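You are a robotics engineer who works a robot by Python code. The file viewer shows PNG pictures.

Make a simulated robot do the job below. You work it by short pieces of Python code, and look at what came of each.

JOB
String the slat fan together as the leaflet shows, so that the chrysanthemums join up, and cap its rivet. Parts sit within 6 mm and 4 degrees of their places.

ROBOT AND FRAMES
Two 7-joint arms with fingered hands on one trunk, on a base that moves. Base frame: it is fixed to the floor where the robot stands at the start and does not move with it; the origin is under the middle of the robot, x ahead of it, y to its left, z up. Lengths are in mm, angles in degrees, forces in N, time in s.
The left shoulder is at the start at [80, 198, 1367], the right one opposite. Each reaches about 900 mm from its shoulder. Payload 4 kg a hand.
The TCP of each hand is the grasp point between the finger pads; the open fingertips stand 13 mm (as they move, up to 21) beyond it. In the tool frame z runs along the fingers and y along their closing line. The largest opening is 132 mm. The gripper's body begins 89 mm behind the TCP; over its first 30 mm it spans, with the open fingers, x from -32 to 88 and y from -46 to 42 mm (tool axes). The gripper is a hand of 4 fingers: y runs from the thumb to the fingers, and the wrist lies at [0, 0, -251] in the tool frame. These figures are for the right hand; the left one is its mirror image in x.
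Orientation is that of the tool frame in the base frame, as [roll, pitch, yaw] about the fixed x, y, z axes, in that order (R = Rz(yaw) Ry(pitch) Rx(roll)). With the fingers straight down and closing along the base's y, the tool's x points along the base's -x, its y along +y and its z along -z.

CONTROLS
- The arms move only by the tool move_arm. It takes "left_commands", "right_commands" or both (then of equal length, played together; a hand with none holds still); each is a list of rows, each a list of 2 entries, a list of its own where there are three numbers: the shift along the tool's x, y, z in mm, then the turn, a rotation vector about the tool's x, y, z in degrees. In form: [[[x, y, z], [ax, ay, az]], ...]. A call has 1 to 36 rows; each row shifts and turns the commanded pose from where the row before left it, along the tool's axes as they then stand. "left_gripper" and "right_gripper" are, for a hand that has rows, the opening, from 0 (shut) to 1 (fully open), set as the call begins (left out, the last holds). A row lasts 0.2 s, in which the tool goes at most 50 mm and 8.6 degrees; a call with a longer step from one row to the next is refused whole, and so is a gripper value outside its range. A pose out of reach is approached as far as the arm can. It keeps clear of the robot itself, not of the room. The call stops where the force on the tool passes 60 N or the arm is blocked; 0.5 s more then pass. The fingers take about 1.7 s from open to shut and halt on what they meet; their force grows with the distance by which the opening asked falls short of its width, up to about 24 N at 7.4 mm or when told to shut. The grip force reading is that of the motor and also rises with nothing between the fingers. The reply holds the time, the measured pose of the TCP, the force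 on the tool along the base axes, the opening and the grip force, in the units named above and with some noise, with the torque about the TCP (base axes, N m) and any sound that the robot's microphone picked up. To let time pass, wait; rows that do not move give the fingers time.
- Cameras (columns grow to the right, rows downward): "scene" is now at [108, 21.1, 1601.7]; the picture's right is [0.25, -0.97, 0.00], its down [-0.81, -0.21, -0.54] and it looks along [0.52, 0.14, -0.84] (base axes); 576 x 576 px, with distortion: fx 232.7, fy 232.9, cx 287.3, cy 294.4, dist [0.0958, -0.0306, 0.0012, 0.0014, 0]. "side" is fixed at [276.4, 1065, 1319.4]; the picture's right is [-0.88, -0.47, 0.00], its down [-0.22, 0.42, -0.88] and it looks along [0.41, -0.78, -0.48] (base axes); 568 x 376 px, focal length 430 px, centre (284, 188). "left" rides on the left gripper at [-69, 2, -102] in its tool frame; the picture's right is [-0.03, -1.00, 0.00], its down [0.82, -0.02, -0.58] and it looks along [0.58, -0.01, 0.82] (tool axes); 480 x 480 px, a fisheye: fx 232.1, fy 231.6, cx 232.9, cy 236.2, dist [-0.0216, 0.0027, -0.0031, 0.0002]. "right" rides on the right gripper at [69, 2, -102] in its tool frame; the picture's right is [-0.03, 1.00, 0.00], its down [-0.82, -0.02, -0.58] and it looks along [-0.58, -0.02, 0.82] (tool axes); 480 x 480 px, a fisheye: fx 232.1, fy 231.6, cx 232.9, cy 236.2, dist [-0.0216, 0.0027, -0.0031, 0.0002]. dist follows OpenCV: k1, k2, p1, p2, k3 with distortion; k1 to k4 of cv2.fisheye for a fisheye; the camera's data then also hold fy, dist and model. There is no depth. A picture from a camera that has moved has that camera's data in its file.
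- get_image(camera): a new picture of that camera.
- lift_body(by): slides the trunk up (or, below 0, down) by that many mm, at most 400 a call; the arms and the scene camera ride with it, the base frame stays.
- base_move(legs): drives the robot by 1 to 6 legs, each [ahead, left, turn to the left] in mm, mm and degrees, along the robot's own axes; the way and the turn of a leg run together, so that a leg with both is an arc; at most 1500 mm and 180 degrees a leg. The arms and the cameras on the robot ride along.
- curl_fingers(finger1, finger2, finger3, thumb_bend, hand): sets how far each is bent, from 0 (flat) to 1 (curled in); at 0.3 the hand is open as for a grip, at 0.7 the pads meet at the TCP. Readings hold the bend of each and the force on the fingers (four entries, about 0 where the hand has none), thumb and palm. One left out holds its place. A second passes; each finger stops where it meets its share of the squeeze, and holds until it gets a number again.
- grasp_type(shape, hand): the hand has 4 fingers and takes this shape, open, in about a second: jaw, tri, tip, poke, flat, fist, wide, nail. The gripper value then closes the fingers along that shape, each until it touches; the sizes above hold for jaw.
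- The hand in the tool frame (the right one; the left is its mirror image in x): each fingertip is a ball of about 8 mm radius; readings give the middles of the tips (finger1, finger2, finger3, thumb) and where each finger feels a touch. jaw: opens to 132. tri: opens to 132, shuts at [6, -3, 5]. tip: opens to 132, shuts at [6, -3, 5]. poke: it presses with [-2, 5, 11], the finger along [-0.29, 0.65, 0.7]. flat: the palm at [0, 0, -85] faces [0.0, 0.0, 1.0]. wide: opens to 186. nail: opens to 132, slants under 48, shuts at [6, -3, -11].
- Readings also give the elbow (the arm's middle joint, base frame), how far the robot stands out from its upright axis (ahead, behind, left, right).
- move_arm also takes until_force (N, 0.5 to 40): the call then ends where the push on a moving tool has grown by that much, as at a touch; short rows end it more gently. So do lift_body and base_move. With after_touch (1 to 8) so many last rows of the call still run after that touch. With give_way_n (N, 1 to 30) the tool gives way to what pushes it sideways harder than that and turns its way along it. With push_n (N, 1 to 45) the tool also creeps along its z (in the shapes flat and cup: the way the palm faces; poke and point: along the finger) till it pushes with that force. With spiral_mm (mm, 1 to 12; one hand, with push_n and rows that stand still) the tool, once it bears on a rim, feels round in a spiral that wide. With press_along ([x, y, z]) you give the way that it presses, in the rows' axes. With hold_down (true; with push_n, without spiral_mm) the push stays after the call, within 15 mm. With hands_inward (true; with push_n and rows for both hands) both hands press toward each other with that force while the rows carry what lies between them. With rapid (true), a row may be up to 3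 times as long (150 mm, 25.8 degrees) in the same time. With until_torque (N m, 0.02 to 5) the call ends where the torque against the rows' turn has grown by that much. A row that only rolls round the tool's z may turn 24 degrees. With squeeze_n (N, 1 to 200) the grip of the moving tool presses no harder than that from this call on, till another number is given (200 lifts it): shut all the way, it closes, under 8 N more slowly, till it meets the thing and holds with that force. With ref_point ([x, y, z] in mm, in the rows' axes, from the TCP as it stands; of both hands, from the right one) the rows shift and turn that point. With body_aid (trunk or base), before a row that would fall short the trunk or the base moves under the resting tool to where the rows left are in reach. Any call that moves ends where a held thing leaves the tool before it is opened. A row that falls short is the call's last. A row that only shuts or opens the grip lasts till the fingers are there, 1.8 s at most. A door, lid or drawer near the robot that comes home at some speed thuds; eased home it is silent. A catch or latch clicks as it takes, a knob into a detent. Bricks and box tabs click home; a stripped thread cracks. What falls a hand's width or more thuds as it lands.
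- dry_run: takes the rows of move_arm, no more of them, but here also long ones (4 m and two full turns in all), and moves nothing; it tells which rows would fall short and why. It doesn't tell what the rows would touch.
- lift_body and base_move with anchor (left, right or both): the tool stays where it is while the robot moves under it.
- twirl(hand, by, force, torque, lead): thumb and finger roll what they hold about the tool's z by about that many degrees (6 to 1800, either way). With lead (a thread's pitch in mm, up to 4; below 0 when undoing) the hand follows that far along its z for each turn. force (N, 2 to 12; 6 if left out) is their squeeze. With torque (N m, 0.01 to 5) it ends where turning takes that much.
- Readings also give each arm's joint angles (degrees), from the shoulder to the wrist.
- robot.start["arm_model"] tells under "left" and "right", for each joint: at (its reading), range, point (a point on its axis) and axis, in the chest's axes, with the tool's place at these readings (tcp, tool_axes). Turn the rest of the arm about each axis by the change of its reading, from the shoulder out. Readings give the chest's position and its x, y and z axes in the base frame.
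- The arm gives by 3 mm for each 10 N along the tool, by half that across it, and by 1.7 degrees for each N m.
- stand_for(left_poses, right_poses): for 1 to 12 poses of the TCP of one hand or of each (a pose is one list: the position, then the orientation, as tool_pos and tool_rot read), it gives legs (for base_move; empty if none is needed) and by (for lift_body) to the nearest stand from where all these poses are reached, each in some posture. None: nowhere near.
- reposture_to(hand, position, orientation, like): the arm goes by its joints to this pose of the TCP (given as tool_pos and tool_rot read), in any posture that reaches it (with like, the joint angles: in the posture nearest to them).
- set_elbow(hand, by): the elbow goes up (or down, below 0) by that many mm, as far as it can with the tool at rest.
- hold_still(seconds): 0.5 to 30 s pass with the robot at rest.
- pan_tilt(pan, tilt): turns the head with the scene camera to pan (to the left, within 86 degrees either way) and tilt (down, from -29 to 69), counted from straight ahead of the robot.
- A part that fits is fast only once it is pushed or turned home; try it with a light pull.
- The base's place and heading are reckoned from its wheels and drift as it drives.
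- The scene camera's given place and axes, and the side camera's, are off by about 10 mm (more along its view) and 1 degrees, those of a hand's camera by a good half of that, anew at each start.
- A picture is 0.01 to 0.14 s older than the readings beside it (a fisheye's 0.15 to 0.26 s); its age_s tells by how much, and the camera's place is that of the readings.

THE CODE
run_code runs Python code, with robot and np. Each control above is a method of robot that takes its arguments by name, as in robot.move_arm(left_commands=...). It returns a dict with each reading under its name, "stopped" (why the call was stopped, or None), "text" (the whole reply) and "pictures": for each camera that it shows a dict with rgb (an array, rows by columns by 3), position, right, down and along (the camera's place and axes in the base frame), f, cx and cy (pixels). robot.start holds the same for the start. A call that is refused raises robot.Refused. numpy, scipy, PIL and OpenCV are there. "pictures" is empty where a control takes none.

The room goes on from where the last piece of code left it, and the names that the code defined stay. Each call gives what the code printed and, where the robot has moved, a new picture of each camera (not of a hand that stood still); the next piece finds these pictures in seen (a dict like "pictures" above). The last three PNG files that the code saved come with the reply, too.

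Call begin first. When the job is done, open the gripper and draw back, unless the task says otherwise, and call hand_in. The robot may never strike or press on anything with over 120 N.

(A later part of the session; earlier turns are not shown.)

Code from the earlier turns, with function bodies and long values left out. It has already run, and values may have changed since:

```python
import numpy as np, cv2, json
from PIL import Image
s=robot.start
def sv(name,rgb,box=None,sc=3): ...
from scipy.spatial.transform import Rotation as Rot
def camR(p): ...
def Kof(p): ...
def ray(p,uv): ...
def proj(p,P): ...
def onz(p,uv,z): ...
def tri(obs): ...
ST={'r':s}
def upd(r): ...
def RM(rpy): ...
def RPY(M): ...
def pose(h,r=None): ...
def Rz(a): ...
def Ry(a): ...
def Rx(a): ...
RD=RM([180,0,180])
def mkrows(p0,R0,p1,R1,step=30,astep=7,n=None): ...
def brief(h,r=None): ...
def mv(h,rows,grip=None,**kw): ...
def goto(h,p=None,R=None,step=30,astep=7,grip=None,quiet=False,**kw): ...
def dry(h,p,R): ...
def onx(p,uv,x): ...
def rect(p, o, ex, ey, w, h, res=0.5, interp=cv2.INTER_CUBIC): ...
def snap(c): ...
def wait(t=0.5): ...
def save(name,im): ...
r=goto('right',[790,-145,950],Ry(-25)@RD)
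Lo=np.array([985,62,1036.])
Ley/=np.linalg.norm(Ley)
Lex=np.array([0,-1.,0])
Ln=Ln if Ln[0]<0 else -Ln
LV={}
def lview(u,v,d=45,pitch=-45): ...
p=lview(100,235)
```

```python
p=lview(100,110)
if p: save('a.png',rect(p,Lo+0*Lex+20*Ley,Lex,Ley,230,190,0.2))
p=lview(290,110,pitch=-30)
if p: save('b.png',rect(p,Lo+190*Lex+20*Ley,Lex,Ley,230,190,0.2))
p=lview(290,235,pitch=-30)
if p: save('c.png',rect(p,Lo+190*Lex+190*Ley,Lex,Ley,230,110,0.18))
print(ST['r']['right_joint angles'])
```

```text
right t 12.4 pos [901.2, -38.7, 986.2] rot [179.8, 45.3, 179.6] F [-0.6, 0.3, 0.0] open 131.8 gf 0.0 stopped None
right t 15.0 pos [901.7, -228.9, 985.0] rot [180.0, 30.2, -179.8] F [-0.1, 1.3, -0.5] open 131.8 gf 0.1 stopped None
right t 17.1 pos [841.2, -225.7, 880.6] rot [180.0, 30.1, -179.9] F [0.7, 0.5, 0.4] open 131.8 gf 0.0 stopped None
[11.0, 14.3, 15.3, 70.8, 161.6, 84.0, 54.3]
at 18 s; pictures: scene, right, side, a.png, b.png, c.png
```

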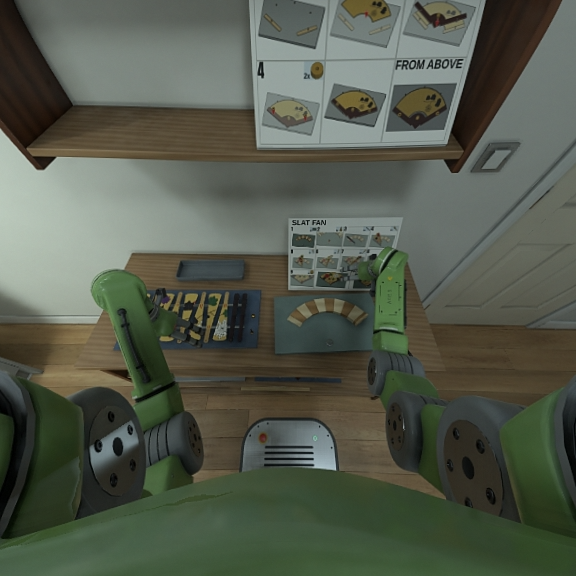

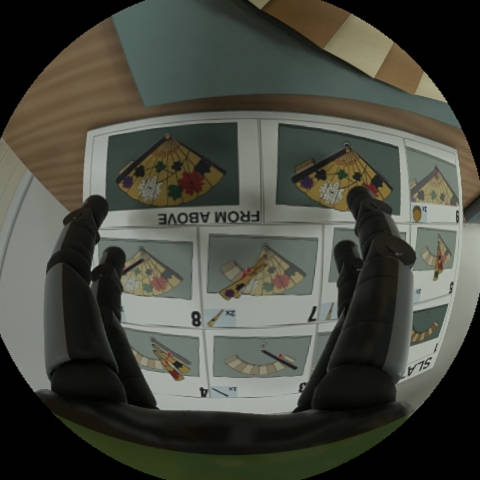

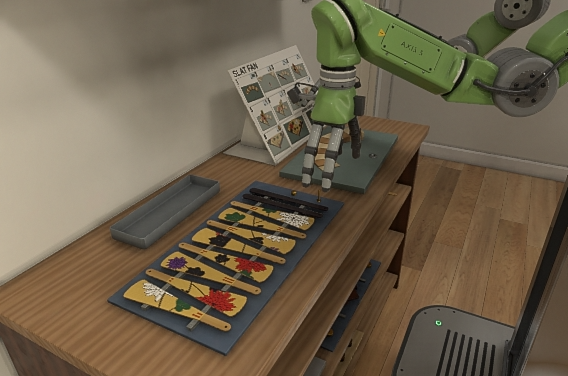

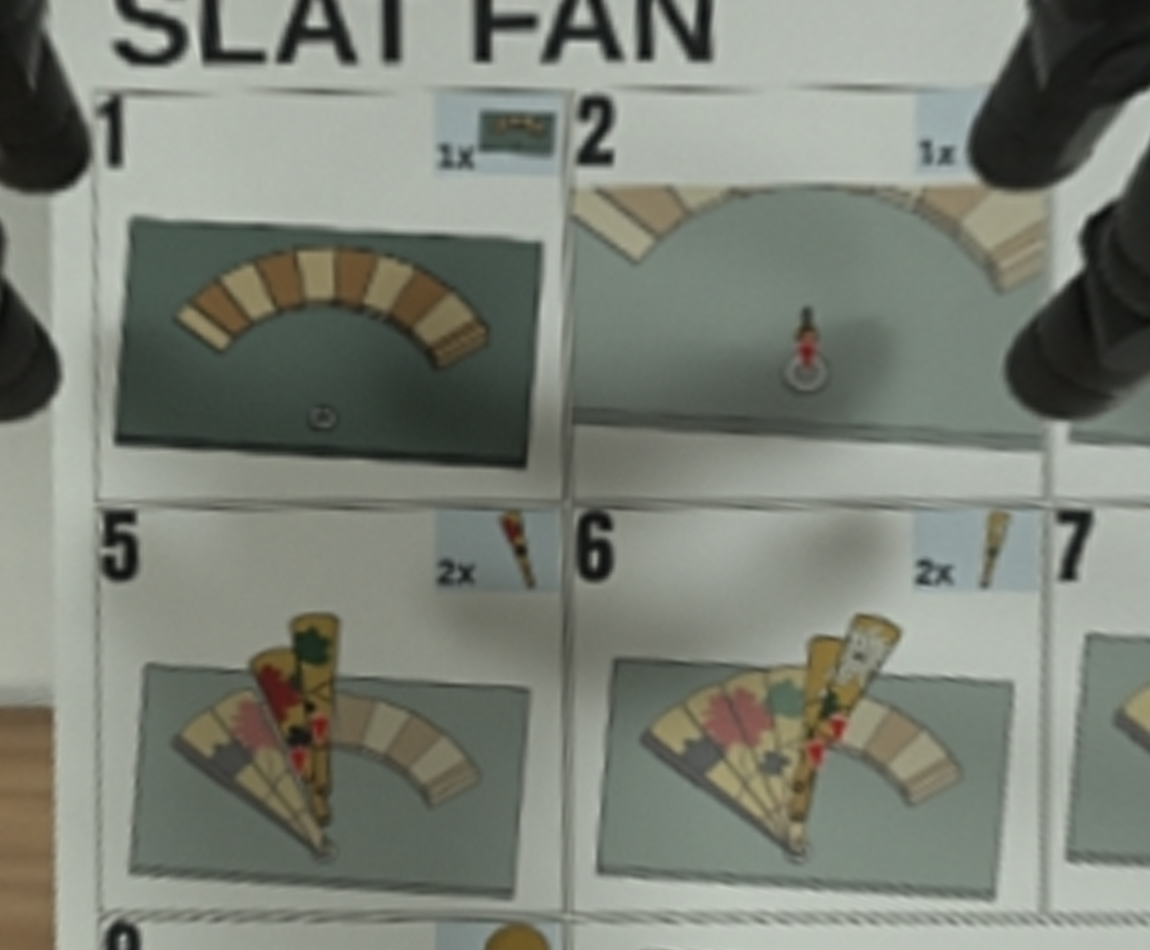

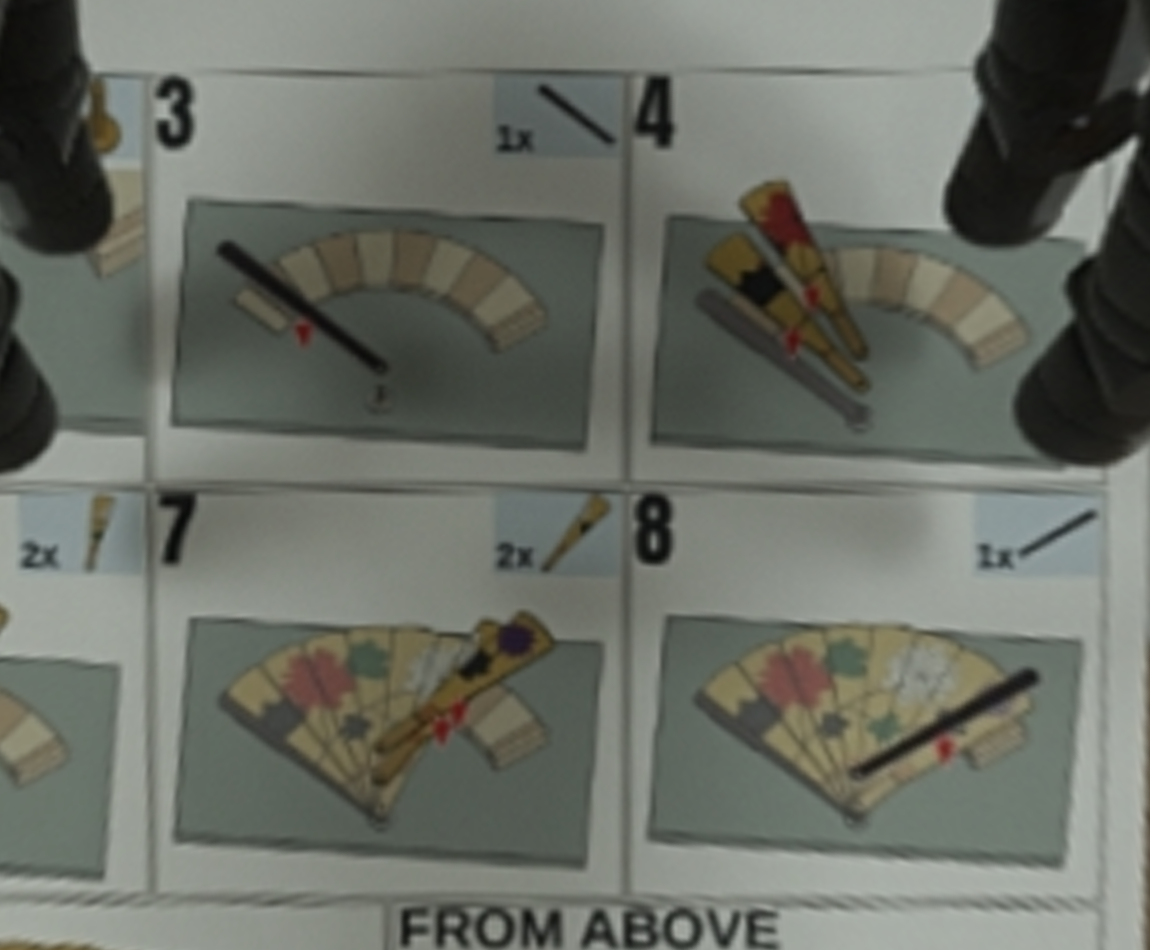

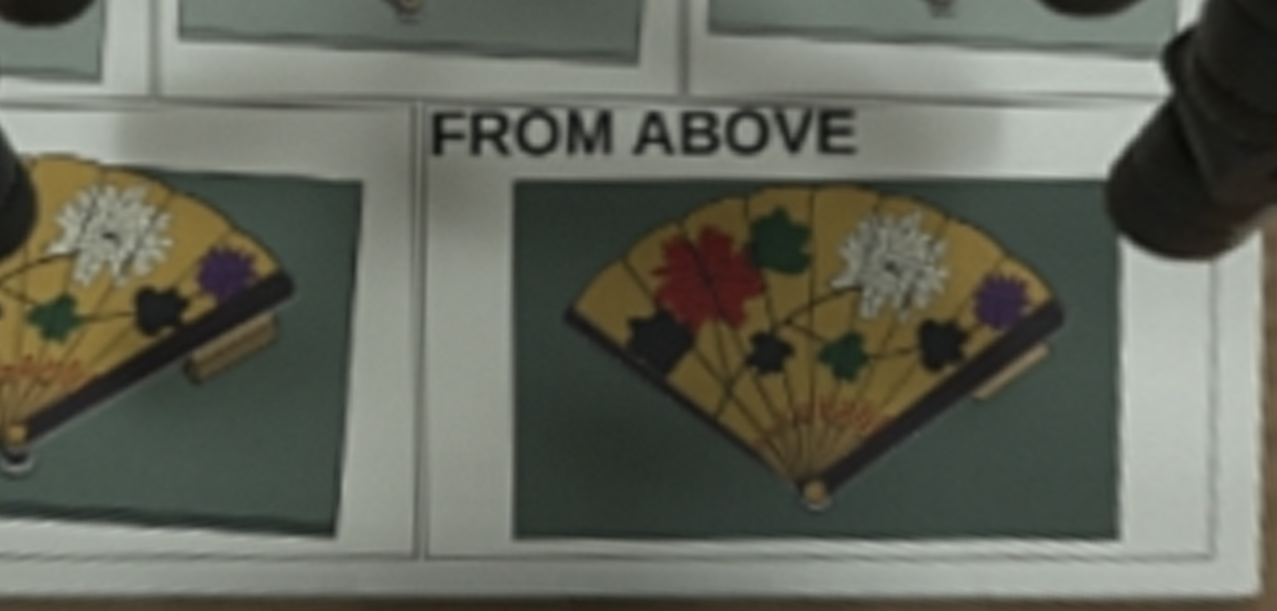

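```python
VIEWS=[]
def view(h,P=None,R=None,tag=None):
    if P is not None or R is not None:
        if R is None: R=pose(h)[1]
        if P is None: P=pose(h)[0]
        t=dry(h,P,R)
        if not t.startswith('every'): print('NOT',P,t); return None
        goto(h,P,R,quiet=True)
    wait(0.5); r=wait(0.5); p=snap(h); p['tp'],p['tR']=pose(h); p['hand']=h; p['tag']=tag; p['st']={k:v for k,v in r.items() if k!='pictures'}
    VIEWS.append(p); print('view',len(VIEWS)-1,p['tp'],RPY(p['tR']),r[h+'_joint angles'],'cam in tool',p['tR'].T@(p['position']-p['tp']))
    return p
def top(p,z,x0,x1,y0,y1,res=0.4):
    return rect(p,[x1,y1,z],[0,-1,0],[-1,0,0],y1-y0,x1-x0,res)
goto('right',[760,-120,930],Ry(-10)@RD)
p=view('right',[700,-90,900],RD)
save('a.png',top(p,793,530,820,-320,130,0.35))
```

```text
right t 19.2 pos [760.0, -123.3, 930.4] rot [-179.9, 9.7, -180.0] F [0.1, 0.2, -0.2] open 131.8 gf 0.0 stopped None
view 0 [700.1 -87.9 900.8] [179.9   0.1 179.9] [-6.4, 4.1, 32.5, 71.9, 127.0, 138.9, 43.5] cam in tool [  69.73    3.06 -101.92]
at 21 s; pictures: scene, right, side, a.png
```

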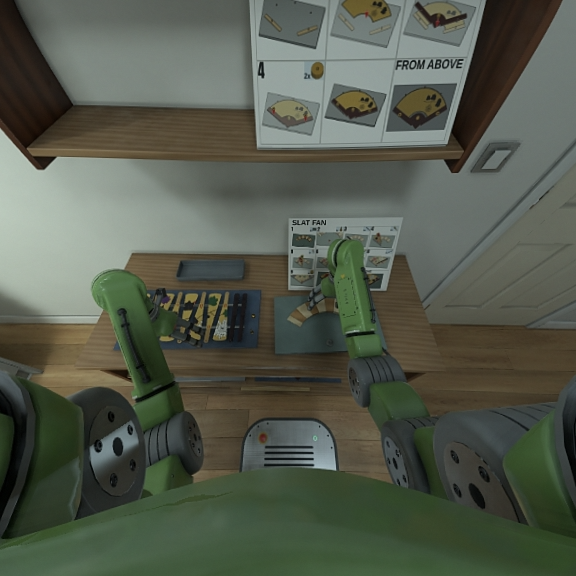

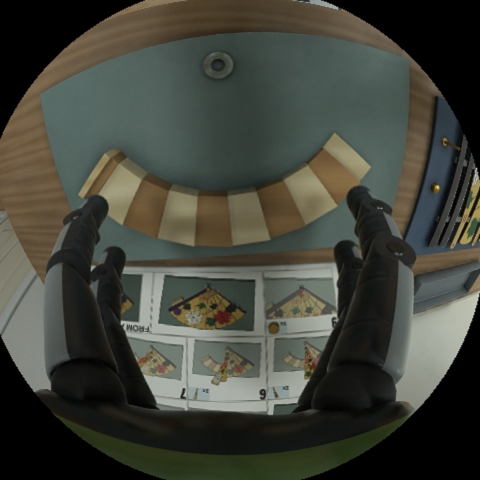

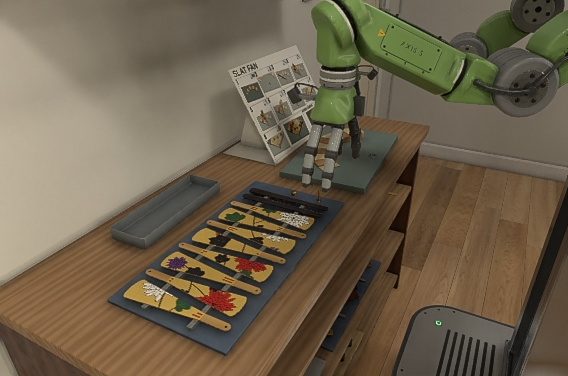

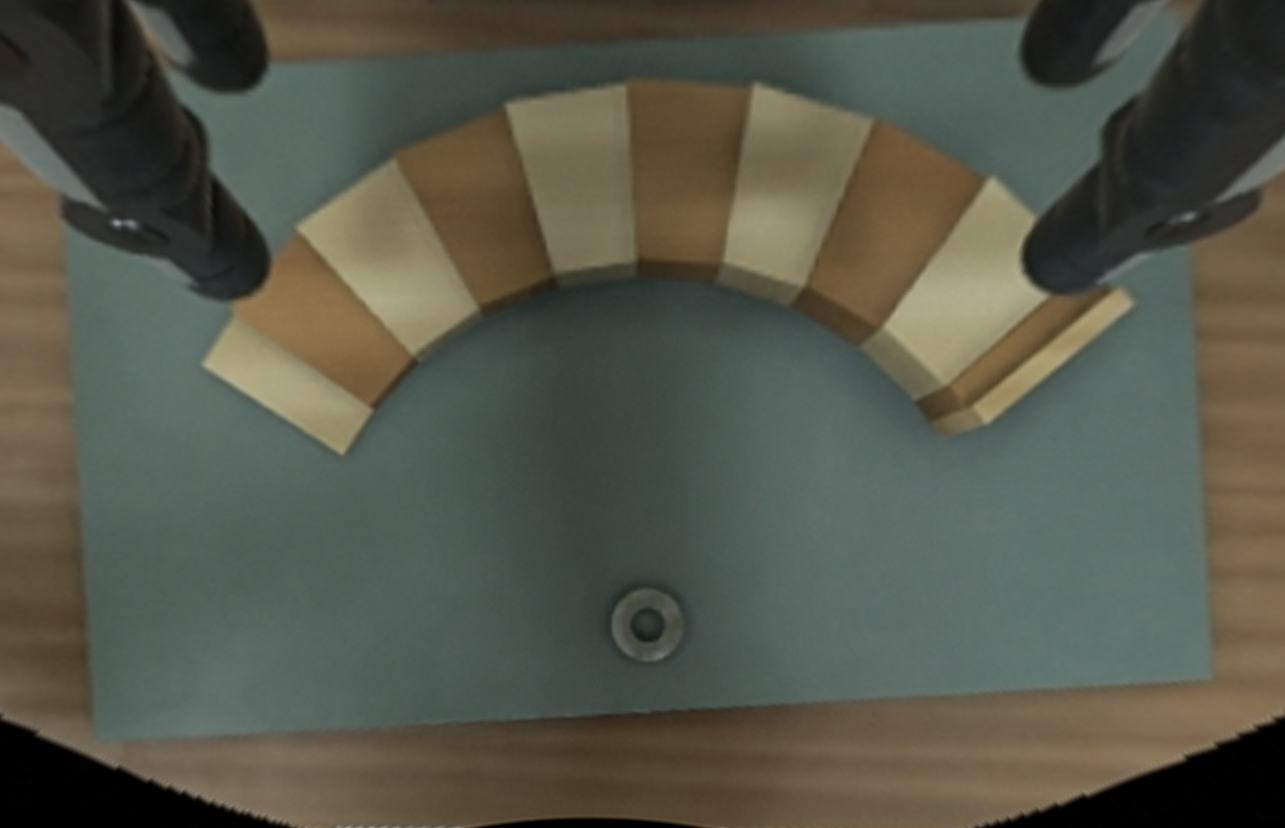

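```python
for P,R in [([620,-90,860],RD),([640,-60,880],Rz(45)@RD),([630,-20,870],Rz(90)@RD),([640,-120,880],Rz(-45)@RD),([630,-150,880],Rz(-85)@RD),([660,-90,930],Ry(20)@RD),([680,-90,860],Ry(-20)@RD),([650,0,880],RD)]:
    view('right',P,R)
def sheet(ps,cols=3,sc=1):
    ims=[p['rgb'] if isinstance(p,dict) else p for p in ps]
    while len(ims)%cols: ims.append(np.zeros_like(ims[0]))
    im=np.vstack([np.hstack(ims[i:i+cols]) for i in range(0,len(ims),cols)])
    return im if sc==1 else cv2.resize(im,None,fx=sc,fy=sc,interpolation=cv2.INTER_CUBIC)
save('a.png',sheet(VIEWS))
```

```text
view 1 [619.8 -90.4 857.9] [179.9   0.1 179.9] [-7.3, -11.2, 31.4, 85.9, 130.1, 134.5, 47.5] cam in tool [  68.82    1.76 -104.02]
view 2 [640.1 -58.4 880.5] [ 179.9    0.  -134.9] [-11.5, -9.7, 39.3, 77.7, 128.3, 137.0, 4.9] cam in tool [  71.06    1.79 -102.9 ]
view 3 [629.2 -20.3 869.3] [179.8  -0.1 -90. ] [-17.5, -11.5, 42.5, 73.4, 131.6, 132.0, -30.7] cam in tool [  67.78    2.46 -102.67]
view 4 [ 640.6 -120.8  880.3] [180.    0.  135.2] [-2.4, -5.4, 27.6, 87.8, 124.5, 142.1, 81.9] cam in tool [  69.93    0.46 -101.1 ]
view 5 [ 630.1 -150.   879.5] [-179.8   -0.1   94.7] [2.0, -4.8, 22.9, 93.1, 122.4, 145.0, 115.7] cam in tool [  69.38    0.11 -103.88]
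view 6 [659.2 -89.4 930.3] [-179.9  -19.6 -179.9] [-5.7, 5.3, 53.7, 37.8, 113.6, 157.6, 27.9] cam in tool [  70.61    1.38 -102.03]
view 7 [681.1 -90.4 858.9] [-179.6   19.7 -179.9] [-8.3, -14.6, 28.1, 87.6, 147.0, 97.9, 68.4] cam in tool [  70.5     2.16 -103.33]
view 8 [650.3   1.4 880.4] [179.7   0.2 179.8] [-19.4, -3.0, 33.5, 74.1, 132.4, 131.4, 61.9] cam in tool [  70.75    2.39 -102.84]
at 47 s; pictures: scene, right, side, a.png
```

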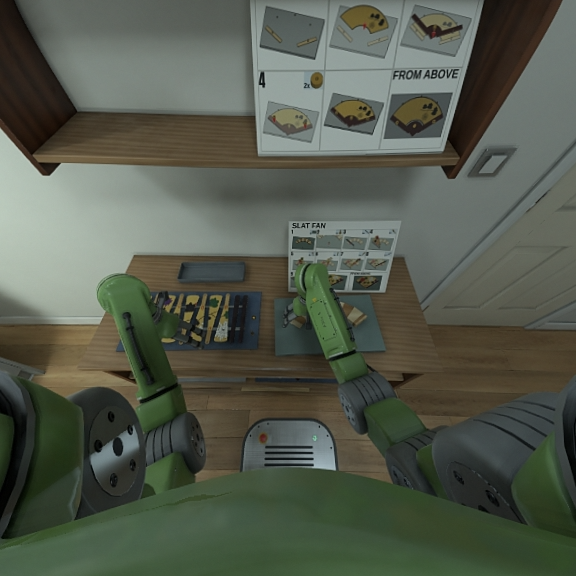

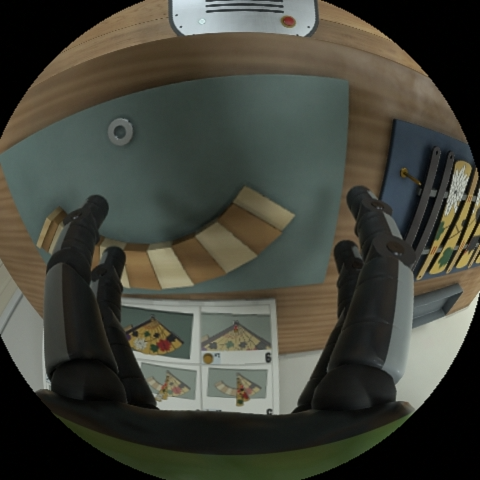

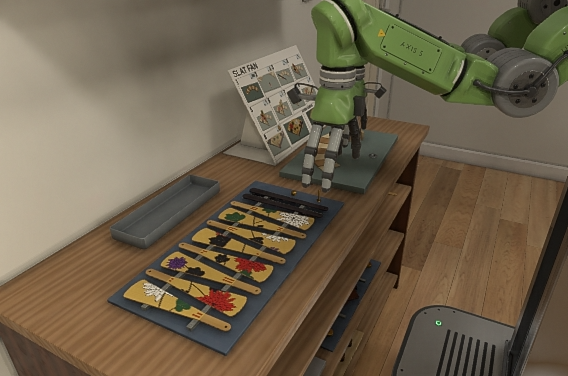

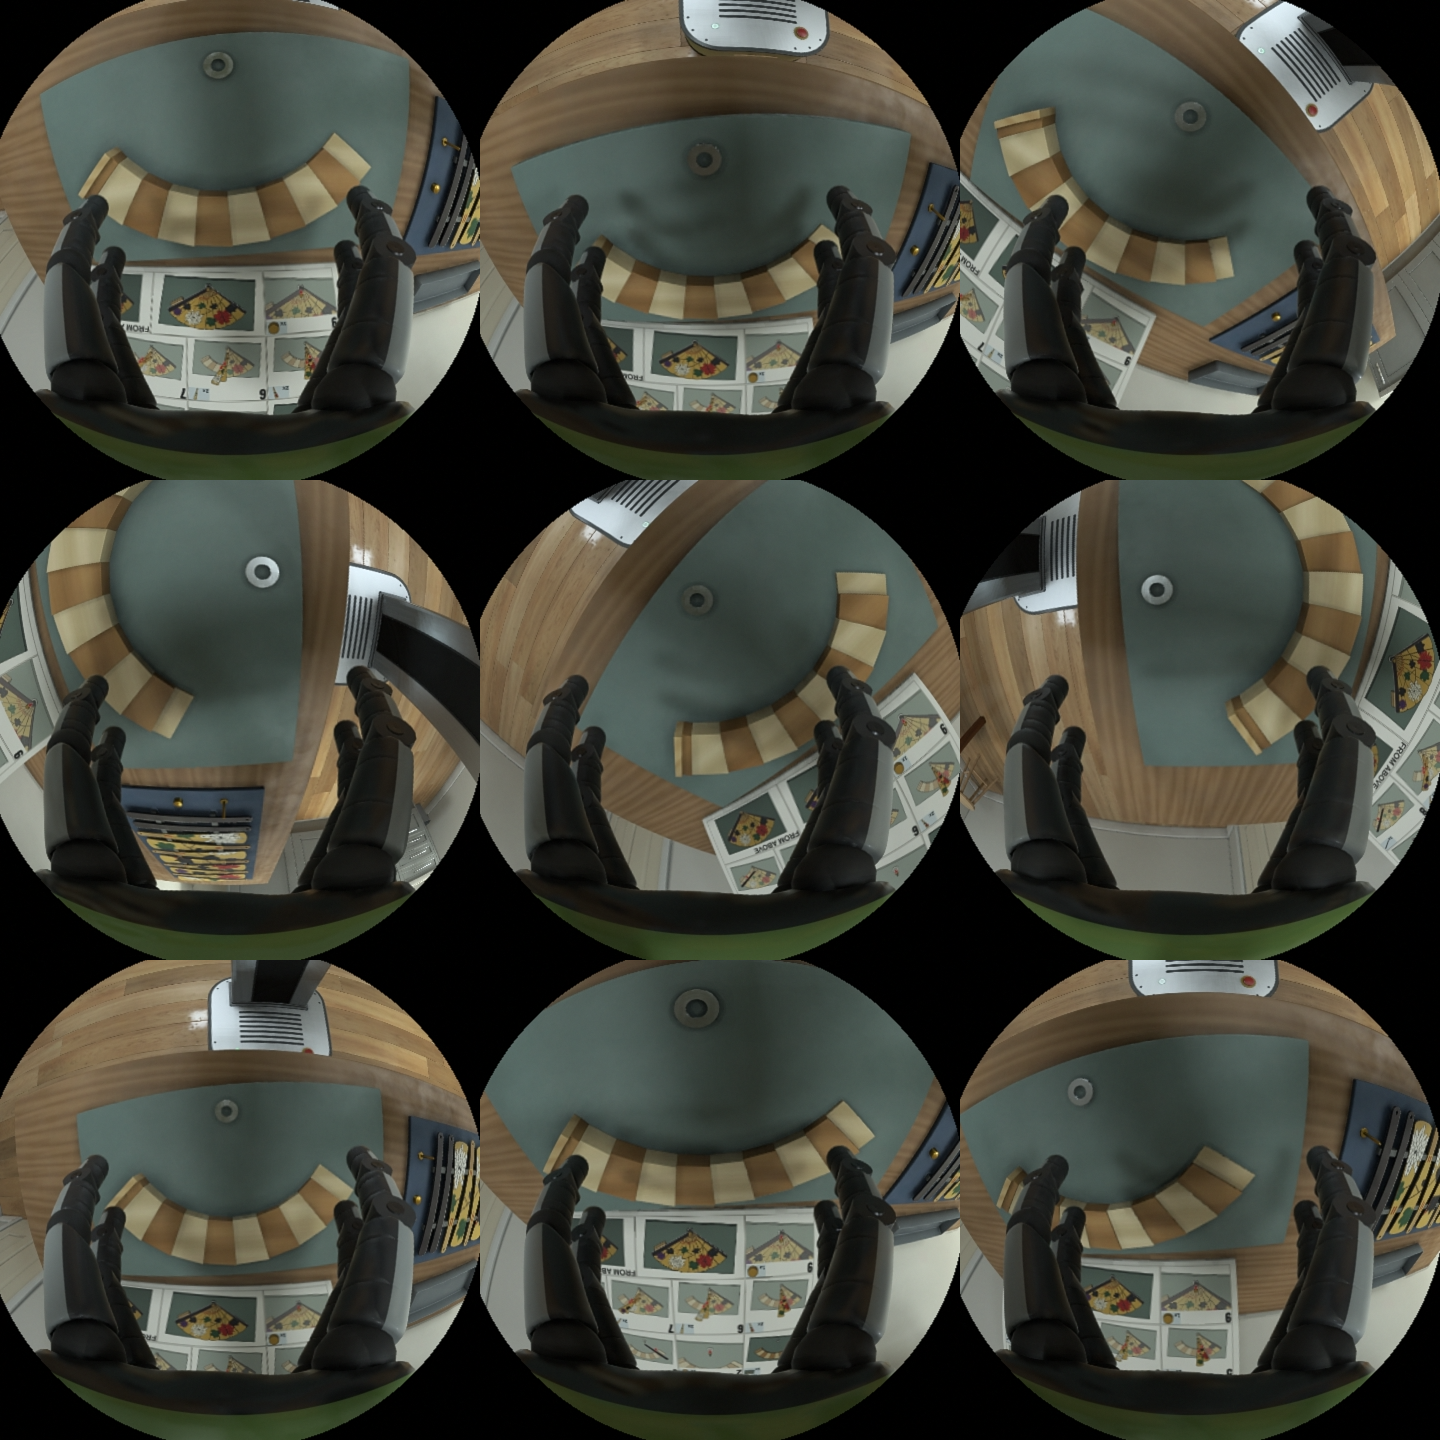

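```python
for i in range(6):
    r=wait(0.5); p=snap('right'); p2=snap('right')
    print(r['right_tool_pos'],r['right_tool_rot'],p['position'],p2['position'],np.round(p['along'],4).tolist(),r['chest position'],r['right_joint angles'],r['right_wrist_force'])
print(r['text'])
```

```text
[650.3, 1.4, 880.4] [179.7, 0.2, 179.8] [579.2   3.4 983. ] [579.2   3.4 983. ] [0.5807, -0.0119, -0.814] [180.1, 58.8, 1384.5] [-19.4, -3.0, 33.5, 74.1, 132.4, 131.4, 61.9] [-0.7, 0.3, 0.8]
[650.3, 1.4, 880.4] [179.7, 0.2, 179.8] [579.2   3.5 983. ] [579.2   3.5 983. ] [0.5807, -0.0119, -0.814] [180.1, 58.9, 1384.5] [-19.4, -3.0, 33.5, 74.1, 132.4, 131.4, 61.9] [0.4, 0.1, 0.1]
[650.3, 1.4, 880.4] [179.7, 0.2, 179.8] [579.2   3.5 983. ] [579.2   3.5 983. ] [0.5807, -0.0119, -0.814] [180.1, 58.9, 1384.5] [-19.4, -3.0, 33.5, 74.1, 132.4, 131.4, 61.9] [1.2, -0.4, -0.7]
[650.3, 1.4, 880.4] [179.7, 0.2, 179.8] [579.2   3.5 983. ] [579.2   3.5 983. ] [0.5807, -0.0119, -0.814] [180.1, 58.9, 1384.5] [-19.4, -3.0, 33.5, 74.1, 132.4, 131.4, 61.9] [-0.7, 0.1, -1.1]
[650.3, 1.4, 880.4] [179.7, 0.2, 179.8] [579.2   3.5 983. ] [579.2   3.5 983. ] [0.5807, -0.0119, -0.814] [180.1, 58.9, 1384.5] [-19.4, -3.0, 33.5, 74.1, 132.4, 131.4, 61.9] [0.2, -0.3, 0.3]
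[650.3, 1.4, 880.4] [179.7, 0.2, 179.8] [579.2   3.5 983. ] [579.2   3.5 983. ] [0.5807, -0.0119, -0.814] [180.1, 58.9, 1384.5] [-19.4, -3.0, 33.5, 74.1, 132.4, 131.4, 61.9] [0.8, 0.7, 0.7]
time: 49.8
left_tool_pos: [540.6, 393.4, 969.4]
left_tool_rot: [-180.0, -0.2, -179.8]
left_wrist_force: [0.2, -0.5, 1.0]
left_mean force: [0.02, 0.08, 0.0]
left_torque: [-0.06, -0.01, 0.02]
left_opening: 132.1
left_gripper_force: 0.0
left_shape: jaw
left_bend: [0.3, 0.3, 0.3, 0.3]
left_finger forces: [0.0, 0.0, 0.0, 0.1, 0.0, 0.1]
left_fingertips: [[-18.8, 73.3, 5.2], [18.4, 73.8, 4.6], [18.0, -73.4, 4.8], [-18.3, -73.2, 4.6]]
left_joint angles: [25.6, -36.4, 68.7, 82.8, 65.0, -153.8, 129.4]
left_elbow: [276.2, 265.4, 1127.7]
right_tool_pos: [650.3, 1.4, 880.4]
right_tool_rot: [179.7, 0.2, 179.8]
right_wrist_force: [0.8, 0.7, 0.7]
right_mean force: [0.09, 0.25, 0.0]
right_torque: [0.03, 0.01, -0.02]
right_opening: 131.8
right_gripper_force: 0.1
right_shape: jaw
right_bend: [0.3, 0.3, 0.3, 0.3]
right_finger forces: [0.0, 0.1, 0.1, 0.0, 0.0, 0.0]
right_fingertips: [[17.3, 73.9, 5.1], [-18.5, 74.5, 5.8], [-17.6, -73.7, 4.9], [18.3, -74.2, 4.9]]
right_joint angles: [-19.4, -3.0, 33.5, 74.1, 132.4, 131.4, 61.9]
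right_elbow: [360.3, -106.1, 1093.3]
trunk travel left (down, up): [-792.0, 48.0]
robot x, y, heading: [176.8, 59.4, 0.3]
stands out: [527.0, 275.0, 416.0, 284.0]
chest position: [180.1, 58.9, 1384.5]
chest axes: [[1.0, 0.0024, -0.0016], [-0.0024, 1.0, -0.0006], [0.0015, 0.0006, 1.0]]
head pan, tilt: [0.1, 57.0]
at 50 s; pictures: scene, side
```

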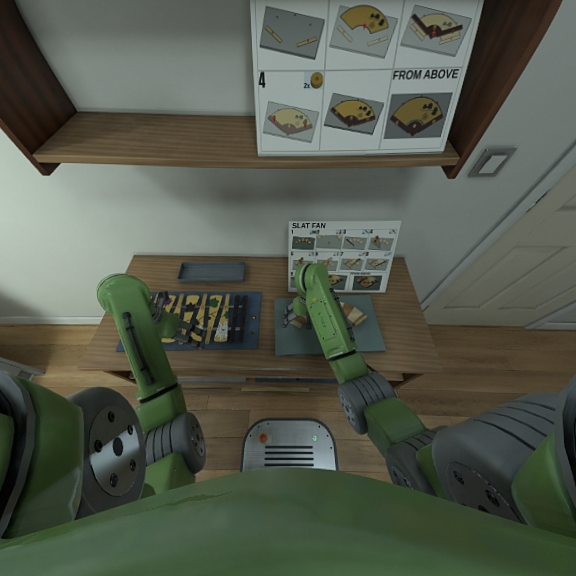

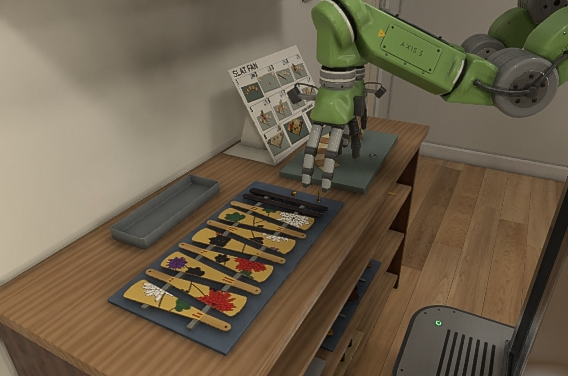

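```python
print(dry('left',[420,600,1000],RD))
goto('left',[420,600,1000],RD)
p=view('right',[690,200,870],RD)
if p: save('a.png',top(p,780,570,800,130,370,0.2))
print(dry('right',[700,330,900],Rz(30)@RD))
```

```text
every row is in reach
left fingertips at the last pose, as now bent (base frame): [[438.0, 673.0, 997.0], [402.0, 673.0, 997.0], [402.0, 525.0, 997.0], [438.0, 525.0, 997.0]]
left t 52.0 pos [419.4, 600.9, 1000.9] rot [-179.8, 0.1, -179.8] F [0.6, 0.0, 0.1] open 132.1 gf 0.0 stopped None
view 9 [687.2 199.1 870.6] [-179.9    0.  -179.7] [-38.1, 34.7, 8.1, 49.9, 142.7, 113.3, 90.7] cam in tool [  69.59    2.08 -103.3 ]
right hand would fall short: row 2, 3 (row 2: the arm is stretched; short by 7.0 mm and 2.0 degrees; the last pose is in reach with the trunk moved by -150.0 mm; with body_aid the robot looks for a place from which the rows are in reach)
right fingertips at the last pose, as now bent (base frame): [[649.0, 384.0, 896.0], [680.0, 402.0, 897.0], [753.0, 274.0, 896.0], [722.0, 256.0, 896.0]]
at 56 s; pictures: scene, right, left, side, a.png
```

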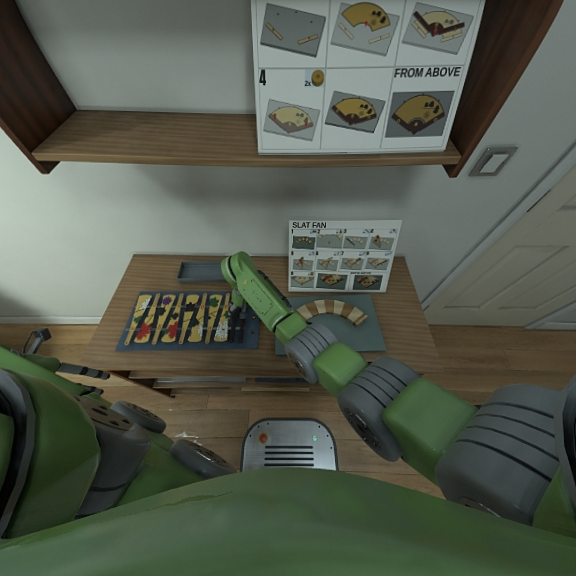

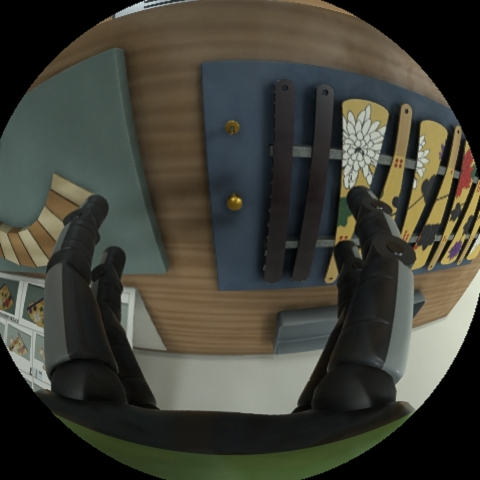

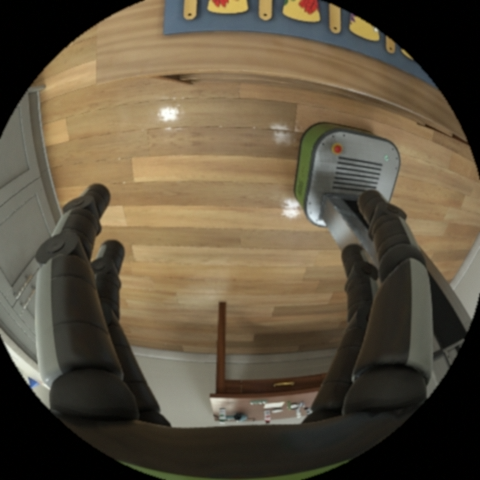

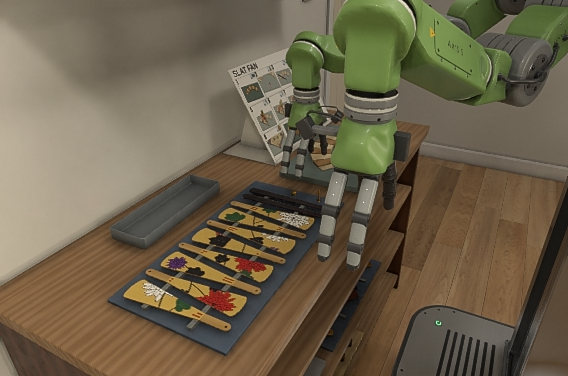

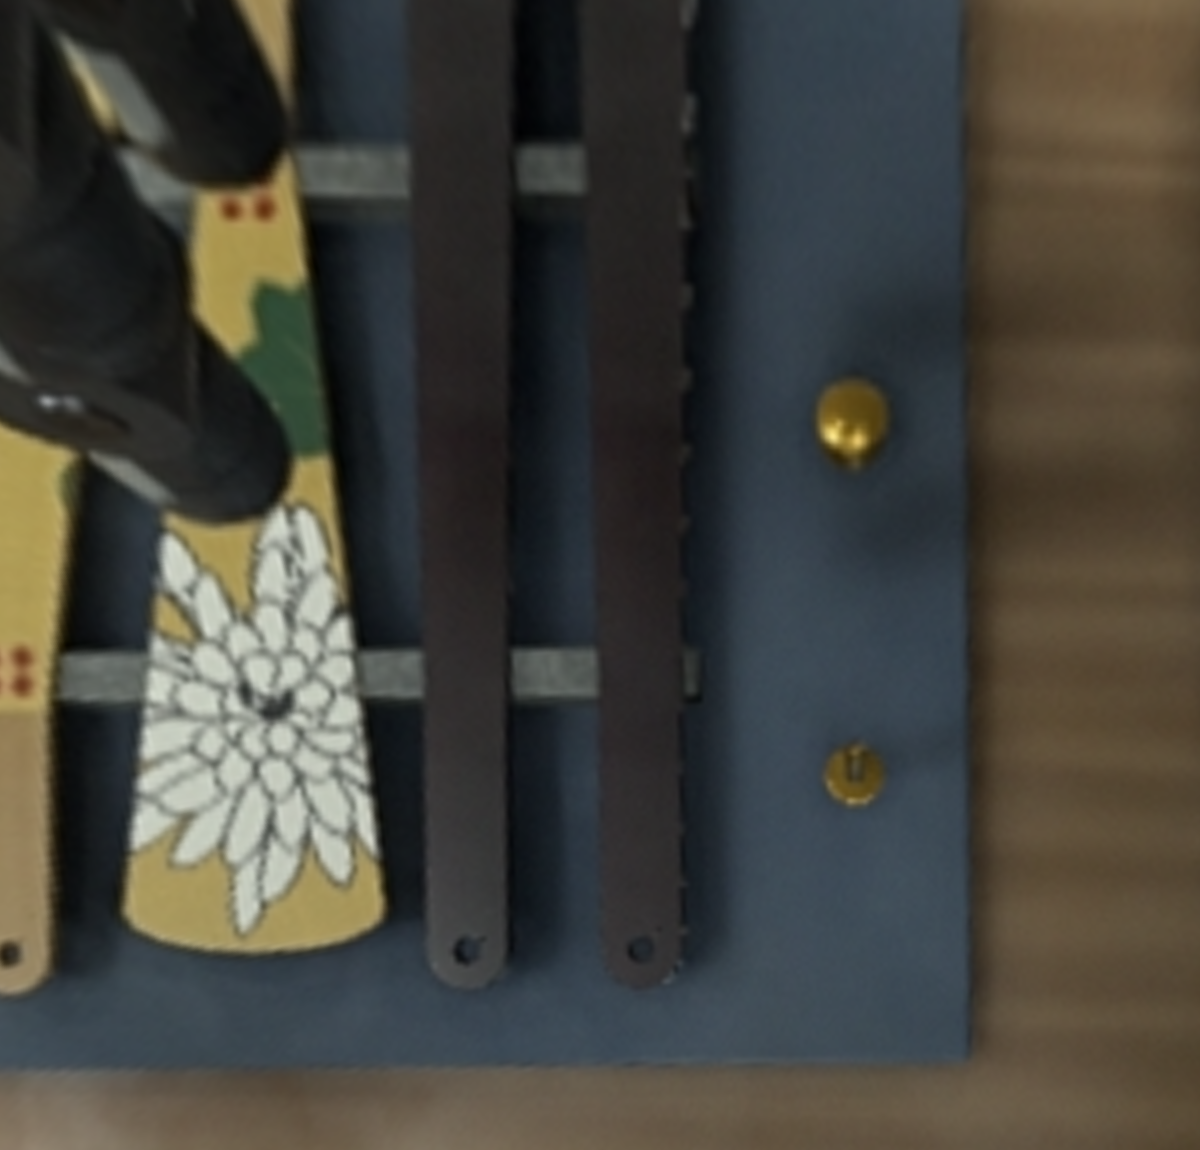

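```python
from scipy.optimize import least_squares
AM=s['arm_model']
def fk(h,q,links=False):
    m=AM[h]; R=np.eye(3); t=np.zeros(3); pts=[]
    for i in range(7):
        a=np.array(m['axis'][i]); a=a/np.linalg.norm(a); c=np.array(m['point'][i])
        pts.append(R@c+t)
        Ri=Rot.from_rotvec(a*(q[i]-m['at'][i]),degrees=True).as_matrix()
        t=R@(c-Ri@c)+t; R=R@Ri
    P=R@np.array(m['tcp'])+t; TR=R@np.array(m['tool_axes']).T
    return (P,TR,np.array(pts)) if links else (P,TR)
def fkw(h,st):
    C=np.array(st['chest axes']).T; P,R=fk(h,st[h+'_joint angles']); return C@P+np.array(st['chest position']),C@R
for v in VIEWS:
    P,R=fkw('right',v['st']); print(P-v['tp'],Rot.from_matrix(R@v['tR'].T).as_rotvec(degrees=True),v['st']['chest position'])
def ik(h,P,R,chest,q0=None,yaw=0):
    m=AM[h]; lo,hi=np.array(m['range']).T; q0=np.array(m['at'] if q0 is None else q0,float)
    C=Rz(yaw)
    def f(q):
        p,r=fk(h,q); return np.r_[C@p+chest-P,4*Rot.from_matrix(C@r@R.T).as_rotvec(degrees=True),0.003*(q-q0)]
    o=least_squares(f,np.clip(q0,lo+1,hi-1),bounds=(lo,hi)); return o.x,np.linalg.norm(o.fun[:6])
for cz in (1380,1300,1220,1150):
    ch=np.array([180,59,cz])
    print(cz)
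    for P in ([700,200,790],[700,300,790],[700,400,790],[600,-90,810],[700,-90,810],[650,-170,820]):
        q,e=ik('right',np.array(P),RD,ch); print('  R',P,q.round(0),round(e,1))
    for P in ([700,650,790],[700,300,790],[600,-90,810],[700,-90,810],[650,-170,820]):
        q,e=ik('left',np.array(P),RD,ch); print('  L',P,q.round(0),round(e,1))
```

```text
[-2.46  0.55 -0.62] [ 0.08 -0.02  0.04] [179.8, 59.9, 1369.8]
[-1.91 -1.23  1.78] [ 0.05 -0.01  0.05] [179.7, 59.1, 1370.8]
[-2.09 -2.11  1.65] [ 0.01 -0.01 -0.11] [179.8, 59.2, 1370.8]
[-1.47 -1.51  1.37] [-0.01 -0.07 -0.  ] [179.7, 59.3, 1370.8]
[-2.6  -1.48  0.65] [ 0.05 -0.03 -0.08] [179.8, 59.0, 1370.8]
[-3.   -0.48  0.94] [ 0.11 -0.07  0.03] [179.7, 59.0, 1370.8]
[-0.69 -2.35  0.8 ] [-0.01  0.01  0.01] [181.8, 57.9, 1390.5]
[-1.38 -1.04  0.66] [ 0.12 -0.12  0.08] [181.4, 58.2, 1389.8]
[-2.53 -1.27  0.84] [ 0.13 -0.06 -0.  ] [180.1, 58.9, 1384.5]
[-1.56 -1.55  1.36] [ 0.02 -0.06  0.  ] [180.8, 60.7, 1381.9]
1380
  R [700, 200, 790] [-38.  59. -12.  19. 159.  76. 106.] 3.8
  R [700, 300, 790] [-45.  60. -12.  19. 161.  70. 116.] 46.0
  R [700, 400, 790] [-51.  61. -12.  19. 163.  62. 124.] 95.7
  R [600, -90, 810] [ -8. -13.  28.  82. 140. 119.  58.] 0.0
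  R [700, -90, 810] [ -6.   8.  22.  62. 143. 112.  60.] 0.0
  R [650, -170, 820] [  4.  -5.  28.  73. 140. 119.  45.] 0.0
  L [700, 650, 790] [ 42.  59. -12.  19.  20. -73.  68.] 26.1
  L [700, 300, 790] [   6.    4.   34.   47.   32. -103.  116.] 0.0
  L [600, -90, 810] [ -45.   14.   31.   39.   32. -102.  167.] 0.0
  L [700, -90, 810] [-38.  54.  -5.  21.  24. -83. 152.] 0.0
  L [650, -170, 820] [-47.  62. -12.  19.  23. -80. 160.] 6.4
1300
  R [700, 200, 790] [-38.  38.  10.  41. 145. 108.  93.] 0.0
  R [700, 300, 790] [-45.  67. -12.  19. 156.  83. 111.] 19.8
  R [700, 400, 790] [-51.  68. -12.  19. 159.  74. 120.] 69.5
  R [600, -90, 810] [ -8. -16.  36.  89. 125. 141.  43.] 0.0
  R [700, -90, 810] [ -6.   5.  30.  70. 131. 133.  47.] 0.0
  R [650, -170, 820] [  4.  -7.  37.  79. 126. 140.  31.] 0.0
  L [700, 650, 790] [ 42.  63.  -9.  20.  26. -89.  74.] 0.0
  L [700, 300, 790] [   6.   -2.   46.   54.   41. -121.  126.] 0.0
  L [600, -90, 810] [ -45.    5.   57.   30.   37. -112.  172.] 0.0
  L [700, -90, 810] [ -38.   35.   23.   32.   35. -108.  163.] 0.0
  L [650, -170, 820] [ -47.   42.   17.   28.   34. -106.  171.] 0.0
1220
  R [700, 200, 790] [-38.  35.  18.  50. 134. 129.  81.] 0.0
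  R [700, 300, 790] [-45.  74. -12.  19. 151.  97. 106.] 1.0
  R [700, 400, 790] [-51.  75. -12.  19. 155.  86. 116.] 50.8
  R [600, -90, 810] [ -8. -24.  60.  82. 108. 162.  26.] 0.0
  R [700, -90, 810] [ -6.   2.  44.  69. 114. 155.  30.] 0.0
  R [650, -170, 820] [  4. -14.  60.  71. 110. 159.  16.] 0.0
  L [700, 650, 790] [  42.   46.   16.   32.   38. -115.   86.] 0.0
  L [700, 300, 790] [   6.   -4.   57.   55.   53. -139.  137.] 0.0
  L [600, -90, 810] [ -45.    4.   85.    3.   37. -112.  172.] 0.0
  L [700, -90, 810] [ -38.   31.   35.   34.   44. -125.  172.] 0.0
  L [650, -170, 820] [ -47.   38.   48.    3.   35. -108.  172.] 0.0
1150
  R [700, 200, 790] [-38.  36.  23.  53. 121. 147.  68.] 0.0
  R [700, 300, 790] [-45.  62.   4.  32. 138. 121.  93.] 0.0
  R [700, 400, 790] [-51.  80. -12.  19. 151.  96. 112.] 40.3
  R [600, -90, 810] [ -8. -36.  92.  63. 106. 164.  24.] 0.0
  R [700, -90, 810] [ -6.  -3.  70.  51. 106. 164.  22.] 0.0
  R [650, -170, 820] [  4. -21.  88.  52. 106. 164.  11.] 0.0
  L [700, 650, 790] [  42.   45.   24.   35.   47. -131.   96.] 0.0
  L [700, 300, 790] [   6.   -6.   72.   49.   64. -152.  148.] 0.0
  L [600, -90, 810] [ -44.    3.   95.    2.   42. -120.  172.] 18.2
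  L [700, -90, 810] [ -38.   31.   59.   11.   44. -125.  172.] 0.0
  L [650, -170, 820] [ -46.   38.   57.    2.   40. -116.  172.] 18.0
at 56 s; pictures: none, as the robot has not moved
```

```python
goto('right',[640,0,920],RD)
r=upd(robot.lift_body(by=-100,anchor='both')); brief('right'); brief('left'); print(r['chest position'])
goto('left',[620,560,960],RD)
pa=view('left',[700,560,880],RD)
pb=view('left',[700,380,880],RD)
save('a.png',np.hstack([top(pa,782,570,860,470,720,0.35),top(pb,782,570,860,230,470,0.35)]))
```

```text
right t 57.7 pos [641.2, -3.3, 920.6] rot [179.9, -0.1, 179.9] F [0.1, -0.6, 0.5] open 131.8 gf 0.1 stopped None
right t 59.6 pos [642.0, -1.6, 921.1] rot [180.0, -0.1, 179.9] F [-0.6, -0.6, 0.0] open 131.8 gf 0.1 stopped None
left t 59.6 pos [420.8, 600.1, 1002.5] rot [-179.9, 0.0, -179.8] F [-0.4, 0.4, -0.2] open 132.1 gf 0.0 stopped None
[180.9, 59.6, 1366.9]
left t 62.1 pos [619.2, 561.1, 961.0] rot [-179.9, 0.0, -179.8] F [-0.1, -0.7, -0.7] open 132.1 gf 0.1 stopped None
view 10 [701.3 557.8 878.9] [179.8   0.  179.6] [34.1, 21.7, 39.1, 30.3, 35.7, -110.5, 91.2] cam in tool [ -67.99    1.33 -101.4 ]
view 11 [698.6 380.7 880.8] [-180.     0.1 -179.8] [15.6, -3.9, 59.3, 40.9, 40.0, -118.3, 114.3] cam in tool [ -67.58    1.06 -100.18]
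at 67 s; pictures: scene, right, left, side, a.png
```

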